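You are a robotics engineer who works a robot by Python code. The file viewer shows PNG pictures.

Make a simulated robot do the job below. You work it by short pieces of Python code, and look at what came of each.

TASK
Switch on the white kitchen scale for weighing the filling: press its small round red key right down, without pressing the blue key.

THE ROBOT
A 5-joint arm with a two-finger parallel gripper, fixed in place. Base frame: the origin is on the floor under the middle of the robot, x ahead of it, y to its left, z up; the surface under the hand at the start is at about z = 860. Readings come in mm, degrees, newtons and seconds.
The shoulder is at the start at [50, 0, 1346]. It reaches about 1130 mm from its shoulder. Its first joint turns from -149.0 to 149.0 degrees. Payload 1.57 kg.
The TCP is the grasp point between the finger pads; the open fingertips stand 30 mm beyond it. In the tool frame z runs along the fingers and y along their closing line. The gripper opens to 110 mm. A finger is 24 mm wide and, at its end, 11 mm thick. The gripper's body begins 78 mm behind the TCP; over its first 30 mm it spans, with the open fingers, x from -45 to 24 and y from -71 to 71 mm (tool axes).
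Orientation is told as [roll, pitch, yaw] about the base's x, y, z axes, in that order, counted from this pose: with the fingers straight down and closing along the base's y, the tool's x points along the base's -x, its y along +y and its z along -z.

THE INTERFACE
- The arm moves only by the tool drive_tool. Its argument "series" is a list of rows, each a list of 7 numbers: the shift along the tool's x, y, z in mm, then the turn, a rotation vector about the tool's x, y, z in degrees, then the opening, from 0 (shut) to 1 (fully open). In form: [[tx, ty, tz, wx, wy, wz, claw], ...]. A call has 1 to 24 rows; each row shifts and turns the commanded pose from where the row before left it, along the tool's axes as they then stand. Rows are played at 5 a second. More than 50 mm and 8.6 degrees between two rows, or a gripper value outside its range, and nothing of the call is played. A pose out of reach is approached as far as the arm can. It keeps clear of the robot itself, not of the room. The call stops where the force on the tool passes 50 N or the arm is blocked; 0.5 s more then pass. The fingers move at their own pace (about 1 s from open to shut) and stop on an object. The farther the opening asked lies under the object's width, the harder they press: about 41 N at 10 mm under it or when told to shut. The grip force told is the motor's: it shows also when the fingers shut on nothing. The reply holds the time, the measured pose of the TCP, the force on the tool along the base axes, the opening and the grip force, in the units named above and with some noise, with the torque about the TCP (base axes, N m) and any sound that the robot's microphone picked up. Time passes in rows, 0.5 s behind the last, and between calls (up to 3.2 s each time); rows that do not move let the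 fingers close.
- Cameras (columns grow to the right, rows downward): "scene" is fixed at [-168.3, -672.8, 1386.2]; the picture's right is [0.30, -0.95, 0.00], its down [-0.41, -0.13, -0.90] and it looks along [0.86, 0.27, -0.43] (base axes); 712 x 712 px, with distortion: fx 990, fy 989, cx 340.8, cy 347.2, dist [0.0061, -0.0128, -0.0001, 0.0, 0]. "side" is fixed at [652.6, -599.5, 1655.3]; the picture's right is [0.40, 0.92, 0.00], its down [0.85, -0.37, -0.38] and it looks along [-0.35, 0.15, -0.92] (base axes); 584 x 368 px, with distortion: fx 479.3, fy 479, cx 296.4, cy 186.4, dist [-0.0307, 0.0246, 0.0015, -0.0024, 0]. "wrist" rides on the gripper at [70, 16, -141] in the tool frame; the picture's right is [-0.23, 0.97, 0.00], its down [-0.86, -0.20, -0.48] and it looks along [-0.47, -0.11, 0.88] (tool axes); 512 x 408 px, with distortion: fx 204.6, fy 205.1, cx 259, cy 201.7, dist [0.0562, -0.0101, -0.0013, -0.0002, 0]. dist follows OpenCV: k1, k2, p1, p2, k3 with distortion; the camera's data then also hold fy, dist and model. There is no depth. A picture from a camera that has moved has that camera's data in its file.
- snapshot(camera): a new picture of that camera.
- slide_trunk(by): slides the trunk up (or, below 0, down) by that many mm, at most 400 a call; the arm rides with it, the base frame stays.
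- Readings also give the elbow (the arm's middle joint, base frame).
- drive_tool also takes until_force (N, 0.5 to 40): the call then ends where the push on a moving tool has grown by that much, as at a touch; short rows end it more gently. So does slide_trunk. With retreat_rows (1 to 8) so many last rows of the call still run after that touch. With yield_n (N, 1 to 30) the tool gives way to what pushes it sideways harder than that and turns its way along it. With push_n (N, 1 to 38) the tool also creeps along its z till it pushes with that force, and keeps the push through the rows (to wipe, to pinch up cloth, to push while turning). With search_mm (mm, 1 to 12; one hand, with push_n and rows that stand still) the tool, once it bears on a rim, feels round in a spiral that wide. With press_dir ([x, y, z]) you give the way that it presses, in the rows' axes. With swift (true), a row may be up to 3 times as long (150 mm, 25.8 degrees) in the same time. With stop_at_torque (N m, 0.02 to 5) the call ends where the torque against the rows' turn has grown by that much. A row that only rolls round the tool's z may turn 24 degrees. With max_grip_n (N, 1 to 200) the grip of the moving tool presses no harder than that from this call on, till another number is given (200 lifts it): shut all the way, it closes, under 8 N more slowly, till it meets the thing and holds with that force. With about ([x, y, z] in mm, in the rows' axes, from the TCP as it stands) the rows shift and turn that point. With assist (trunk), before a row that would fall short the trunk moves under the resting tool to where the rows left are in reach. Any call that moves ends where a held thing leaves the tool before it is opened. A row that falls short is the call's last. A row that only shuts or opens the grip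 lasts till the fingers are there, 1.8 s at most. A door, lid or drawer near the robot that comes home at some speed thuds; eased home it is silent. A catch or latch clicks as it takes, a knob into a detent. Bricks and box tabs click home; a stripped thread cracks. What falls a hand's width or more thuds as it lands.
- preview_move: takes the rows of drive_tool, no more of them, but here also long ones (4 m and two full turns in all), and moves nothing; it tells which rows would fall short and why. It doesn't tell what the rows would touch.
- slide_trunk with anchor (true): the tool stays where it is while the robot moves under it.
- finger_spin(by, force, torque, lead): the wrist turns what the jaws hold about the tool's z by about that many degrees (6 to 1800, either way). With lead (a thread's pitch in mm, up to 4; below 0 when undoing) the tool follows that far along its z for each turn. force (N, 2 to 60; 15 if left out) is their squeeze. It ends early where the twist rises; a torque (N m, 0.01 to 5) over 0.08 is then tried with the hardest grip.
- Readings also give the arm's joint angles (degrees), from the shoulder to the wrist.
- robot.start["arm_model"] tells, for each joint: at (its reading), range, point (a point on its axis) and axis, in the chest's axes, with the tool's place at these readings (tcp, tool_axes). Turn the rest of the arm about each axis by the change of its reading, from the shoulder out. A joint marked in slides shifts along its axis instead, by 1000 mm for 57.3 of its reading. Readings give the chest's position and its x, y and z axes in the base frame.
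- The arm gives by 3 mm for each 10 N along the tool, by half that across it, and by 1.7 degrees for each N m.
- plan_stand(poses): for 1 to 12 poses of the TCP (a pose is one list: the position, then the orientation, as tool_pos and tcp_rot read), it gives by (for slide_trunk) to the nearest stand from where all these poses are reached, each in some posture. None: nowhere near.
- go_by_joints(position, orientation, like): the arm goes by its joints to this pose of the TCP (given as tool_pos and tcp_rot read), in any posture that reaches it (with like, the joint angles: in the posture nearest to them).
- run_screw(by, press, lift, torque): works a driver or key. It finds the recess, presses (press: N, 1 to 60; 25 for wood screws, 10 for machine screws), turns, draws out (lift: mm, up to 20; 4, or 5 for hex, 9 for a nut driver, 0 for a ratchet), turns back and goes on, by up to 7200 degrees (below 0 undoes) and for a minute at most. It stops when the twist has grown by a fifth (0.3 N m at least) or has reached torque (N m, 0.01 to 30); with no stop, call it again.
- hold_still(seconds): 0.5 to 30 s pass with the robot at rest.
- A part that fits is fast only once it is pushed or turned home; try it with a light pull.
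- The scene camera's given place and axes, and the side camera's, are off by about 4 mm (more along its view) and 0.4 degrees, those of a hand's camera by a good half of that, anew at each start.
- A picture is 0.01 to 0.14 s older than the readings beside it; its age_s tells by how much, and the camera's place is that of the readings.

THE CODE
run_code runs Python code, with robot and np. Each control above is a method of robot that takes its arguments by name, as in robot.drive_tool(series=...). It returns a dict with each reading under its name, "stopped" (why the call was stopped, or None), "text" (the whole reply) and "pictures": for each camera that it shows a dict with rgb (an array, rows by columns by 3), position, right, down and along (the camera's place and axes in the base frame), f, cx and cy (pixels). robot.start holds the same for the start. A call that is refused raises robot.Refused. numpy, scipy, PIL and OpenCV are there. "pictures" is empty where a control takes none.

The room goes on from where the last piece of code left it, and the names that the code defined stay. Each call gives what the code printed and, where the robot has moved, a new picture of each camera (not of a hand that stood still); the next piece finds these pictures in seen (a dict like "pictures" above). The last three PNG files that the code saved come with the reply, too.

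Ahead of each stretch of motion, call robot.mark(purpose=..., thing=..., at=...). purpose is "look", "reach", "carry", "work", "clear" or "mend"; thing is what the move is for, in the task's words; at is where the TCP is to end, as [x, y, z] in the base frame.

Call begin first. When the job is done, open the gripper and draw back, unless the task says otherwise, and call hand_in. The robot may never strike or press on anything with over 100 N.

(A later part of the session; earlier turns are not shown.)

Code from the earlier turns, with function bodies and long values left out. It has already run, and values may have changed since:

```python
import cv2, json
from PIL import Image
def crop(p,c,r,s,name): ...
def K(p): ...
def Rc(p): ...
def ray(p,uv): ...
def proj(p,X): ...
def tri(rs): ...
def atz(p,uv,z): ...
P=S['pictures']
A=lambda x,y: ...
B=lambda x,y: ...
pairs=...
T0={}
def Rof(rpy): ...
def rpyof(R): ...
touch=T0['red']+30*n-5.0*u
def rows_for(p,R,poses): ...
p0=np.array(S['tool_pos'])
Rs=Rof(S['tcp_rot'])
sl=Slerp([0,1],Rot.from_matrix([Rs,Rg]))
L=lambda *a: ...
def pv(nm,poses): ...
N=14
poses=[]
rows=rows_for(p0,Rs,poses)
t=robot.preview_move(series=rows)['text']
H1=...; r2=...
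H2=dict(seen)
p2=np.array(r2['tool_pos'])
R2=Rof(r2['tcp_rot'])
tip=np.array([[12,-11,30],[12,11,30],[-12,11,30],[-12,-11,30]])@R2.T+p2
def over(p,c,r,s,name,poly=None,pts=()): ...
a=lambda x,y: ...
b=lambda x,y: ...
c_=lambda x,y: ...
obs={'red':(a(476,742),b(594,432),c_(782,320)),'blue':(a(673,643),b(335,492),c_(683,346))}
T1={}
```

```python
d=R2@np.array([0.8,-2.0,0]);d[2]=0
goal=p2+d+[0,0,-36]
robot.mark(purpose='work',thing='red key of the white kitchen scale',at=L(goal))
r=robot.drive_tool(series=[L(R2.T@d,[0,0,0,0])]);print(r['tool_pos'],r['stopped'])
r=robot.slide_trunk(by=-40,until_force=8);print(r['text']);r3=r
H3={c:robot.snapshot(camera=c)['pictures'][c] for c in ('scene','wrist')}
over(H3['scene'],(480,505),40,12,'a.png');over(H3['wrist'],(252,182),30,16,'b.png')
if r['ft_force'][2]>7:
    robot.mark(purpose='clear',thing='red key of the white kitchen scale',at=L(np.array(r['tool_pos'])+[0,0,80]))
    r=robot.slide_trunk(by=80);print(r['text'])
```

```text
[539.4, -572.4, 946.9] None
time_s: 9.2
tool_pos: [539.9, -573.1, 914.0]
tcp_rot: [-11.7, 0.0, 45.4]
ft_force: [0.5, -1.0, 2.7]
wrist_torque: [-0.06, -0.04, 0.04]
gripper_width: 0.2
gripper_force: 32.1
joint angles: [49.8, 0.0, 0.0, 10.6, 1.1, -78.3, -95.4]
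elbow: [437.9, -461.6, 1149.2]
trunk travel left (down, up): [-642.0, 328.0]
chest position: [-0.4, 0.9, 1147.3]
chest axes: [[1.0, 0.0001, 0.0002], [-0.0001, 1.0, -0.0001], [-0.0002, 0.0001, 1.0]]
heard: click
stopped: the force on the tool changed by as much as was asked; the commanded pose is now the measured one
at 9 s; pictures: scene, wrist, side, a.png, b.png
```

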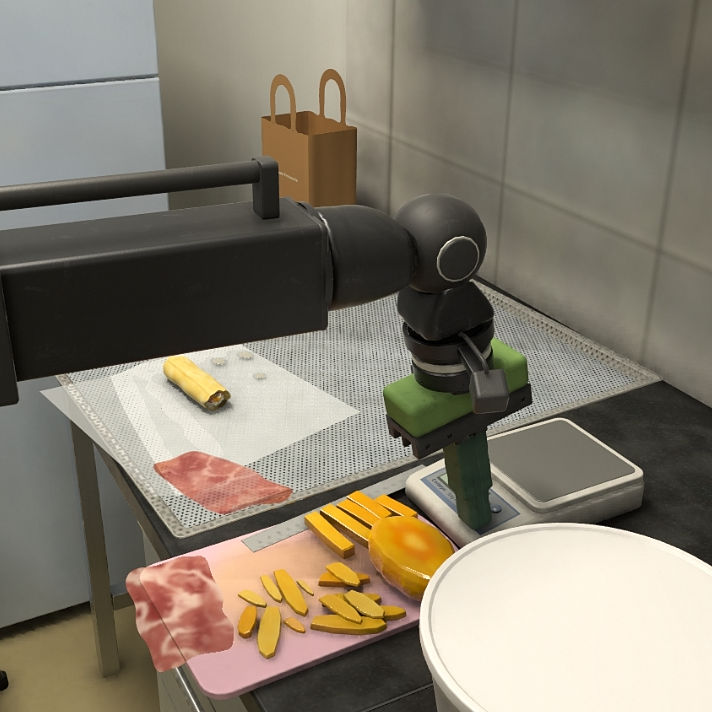

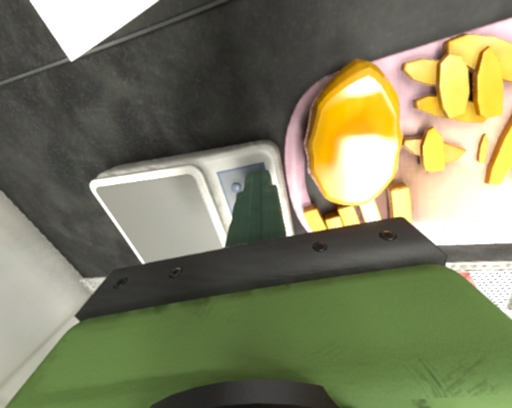

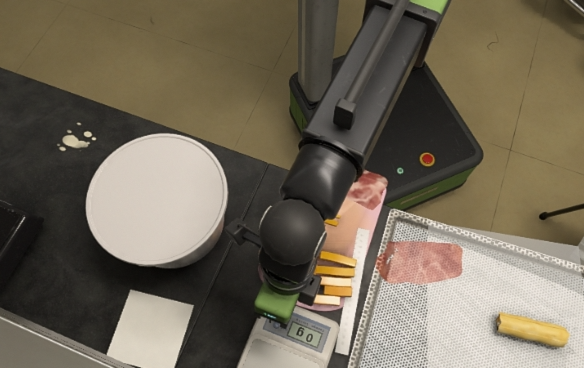

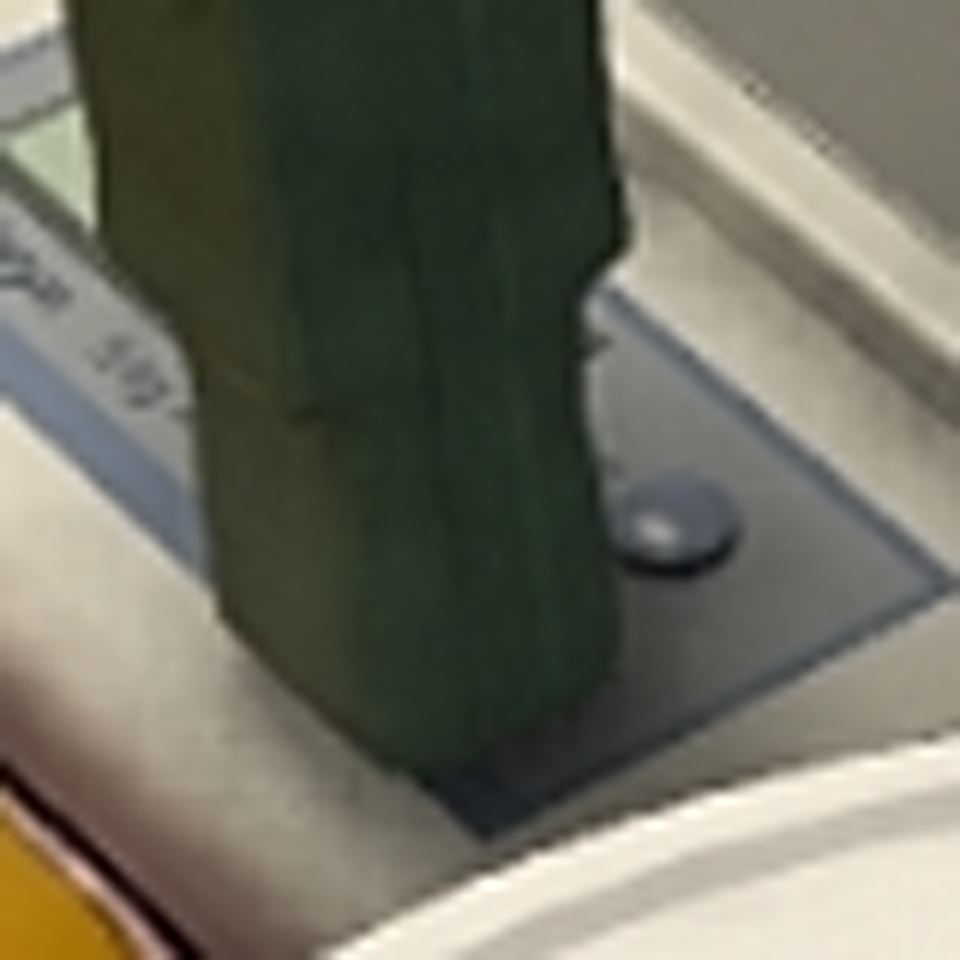

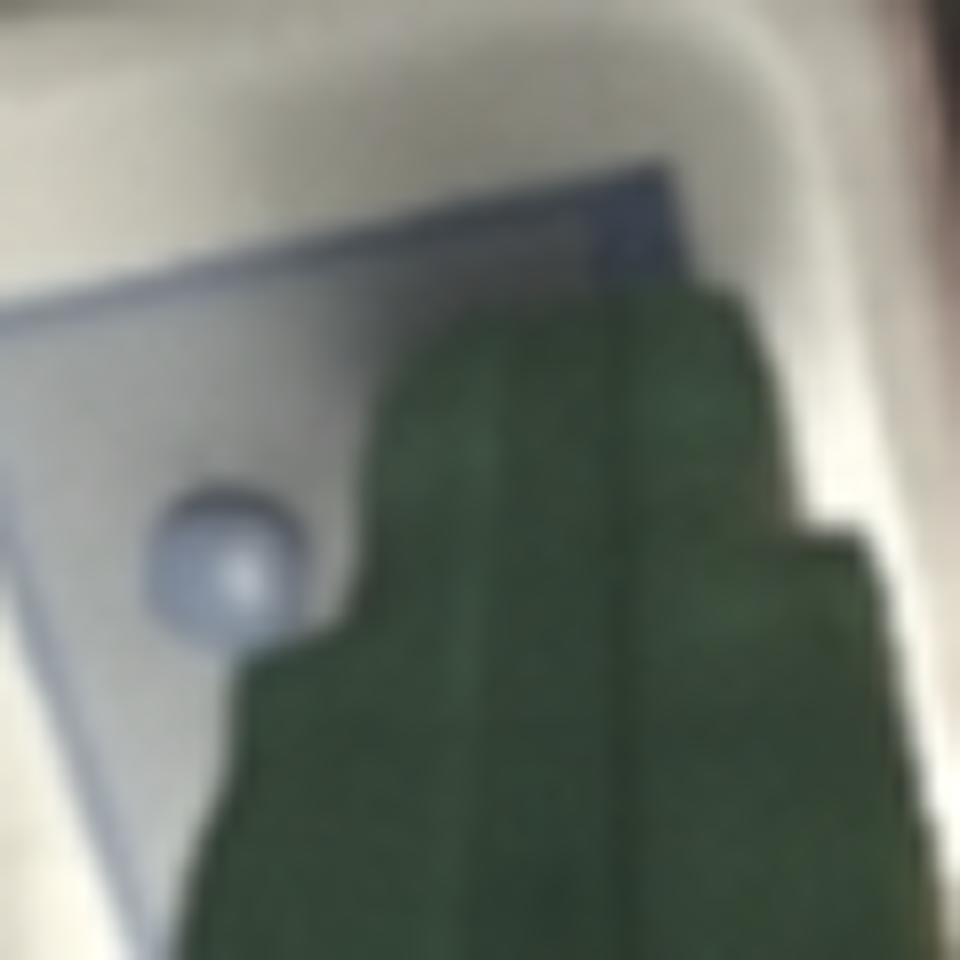

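```python
robot.mark(purpose='clear',thing='red key of the white kitchen scale',at=L(np.array(r3['tool_pos'])+[0,0,130]))
r=robot.slide_trunk(by=130);print(r['text'])
r=robot.drive_tool(series=[[0,0,0,0,0,0,1]]);print(r['text'])
crop(robot.snapshot(camera='scene')['pictures']['scene'],(480,495),60,8,'a.png')
```

```text
time_s: 11.1
tool_pos: [541.2, -572.8, 1044.1]
tcp_rot: [-11.5, -0.1, 45.4]
ft_force: [-0.5, 0.1, -0.4]
wrist_torque: [0.05, -0.03, -0.01]
gripper_width: 0.2
gripper_force: 31.6
joint angles: [49.8, 0.0, 0.0, 10.7, 1.1, -78.6, -95.3]
elbow: [443.5, -463.0, 1278.3]
trunk travel left (down, up): [-772.0, 198.0]
chest position: [-0.7, -0.7, 1277.3]
chest axes: [[1.0, 0.0001, 0.0001], [-0.0001, 1.0, 0.0], [-0.0001, 0.0, 1.0]]
time_s: 12.3
tool_pos: [540.9, -572.8, 1043.9]
tcp_rot: [-11.4, -0.1, 45.4]
ft_force: [-1.2, 0.8, -0.9]
mean force: [0.11, -0.06, 0.01]
wrist_torque: [-0.03, -0.02, 0.03]
gripper_width: 109.8
gripper_force: 0.0
joint angles: [49.8, 0.0, 0.0, 10.7, 1.1, -78.6, -95.4]
elbow: [443.5, -463.0, 1278.3]
joints allow a turn about the tool's z of: [260.0, -70.0]
trunk travel left (down, up): [-772.0, 198.0]
chest position: [-0.7, -0.7, 1277.1]
chest axes: [[1.0, 0.0001, 0.0001], [-0.0001, 1.0, 0.0], [-0.0001, 0.0, 1.0]]
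at 12 s; pictures: scene, wrist, side, a.png
```

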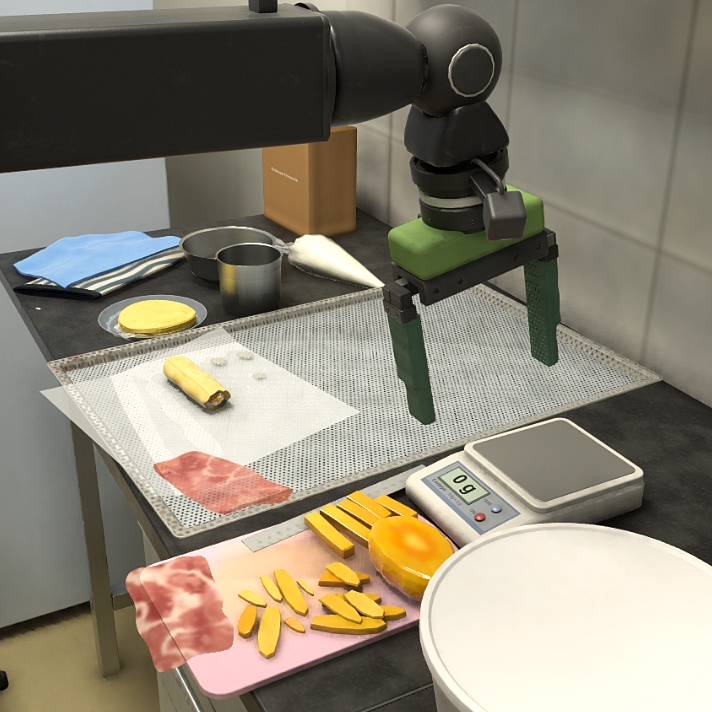

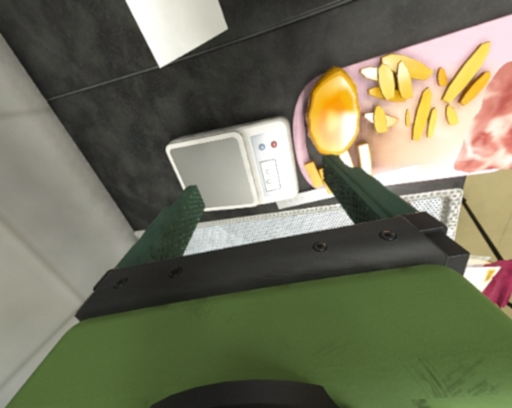

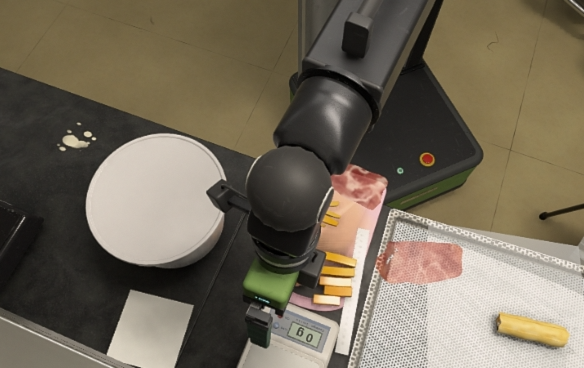

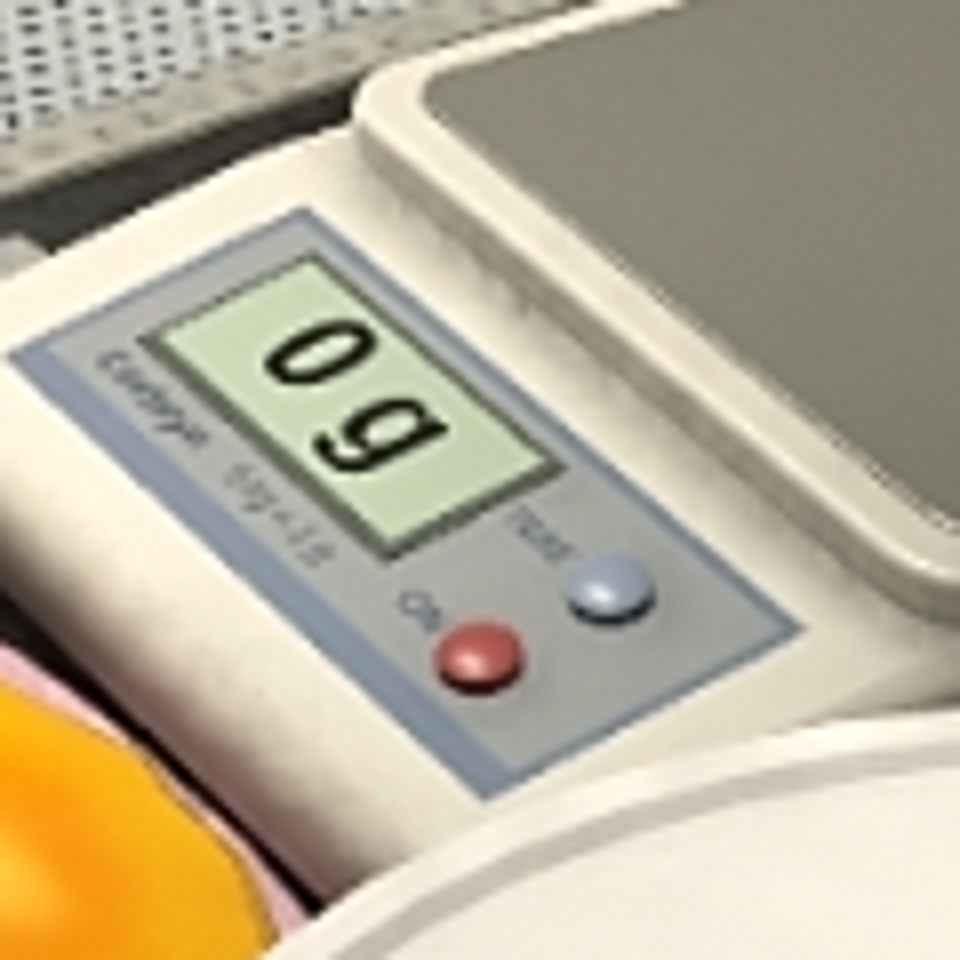

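Request:
hand_in()

```text
Handed in.
```

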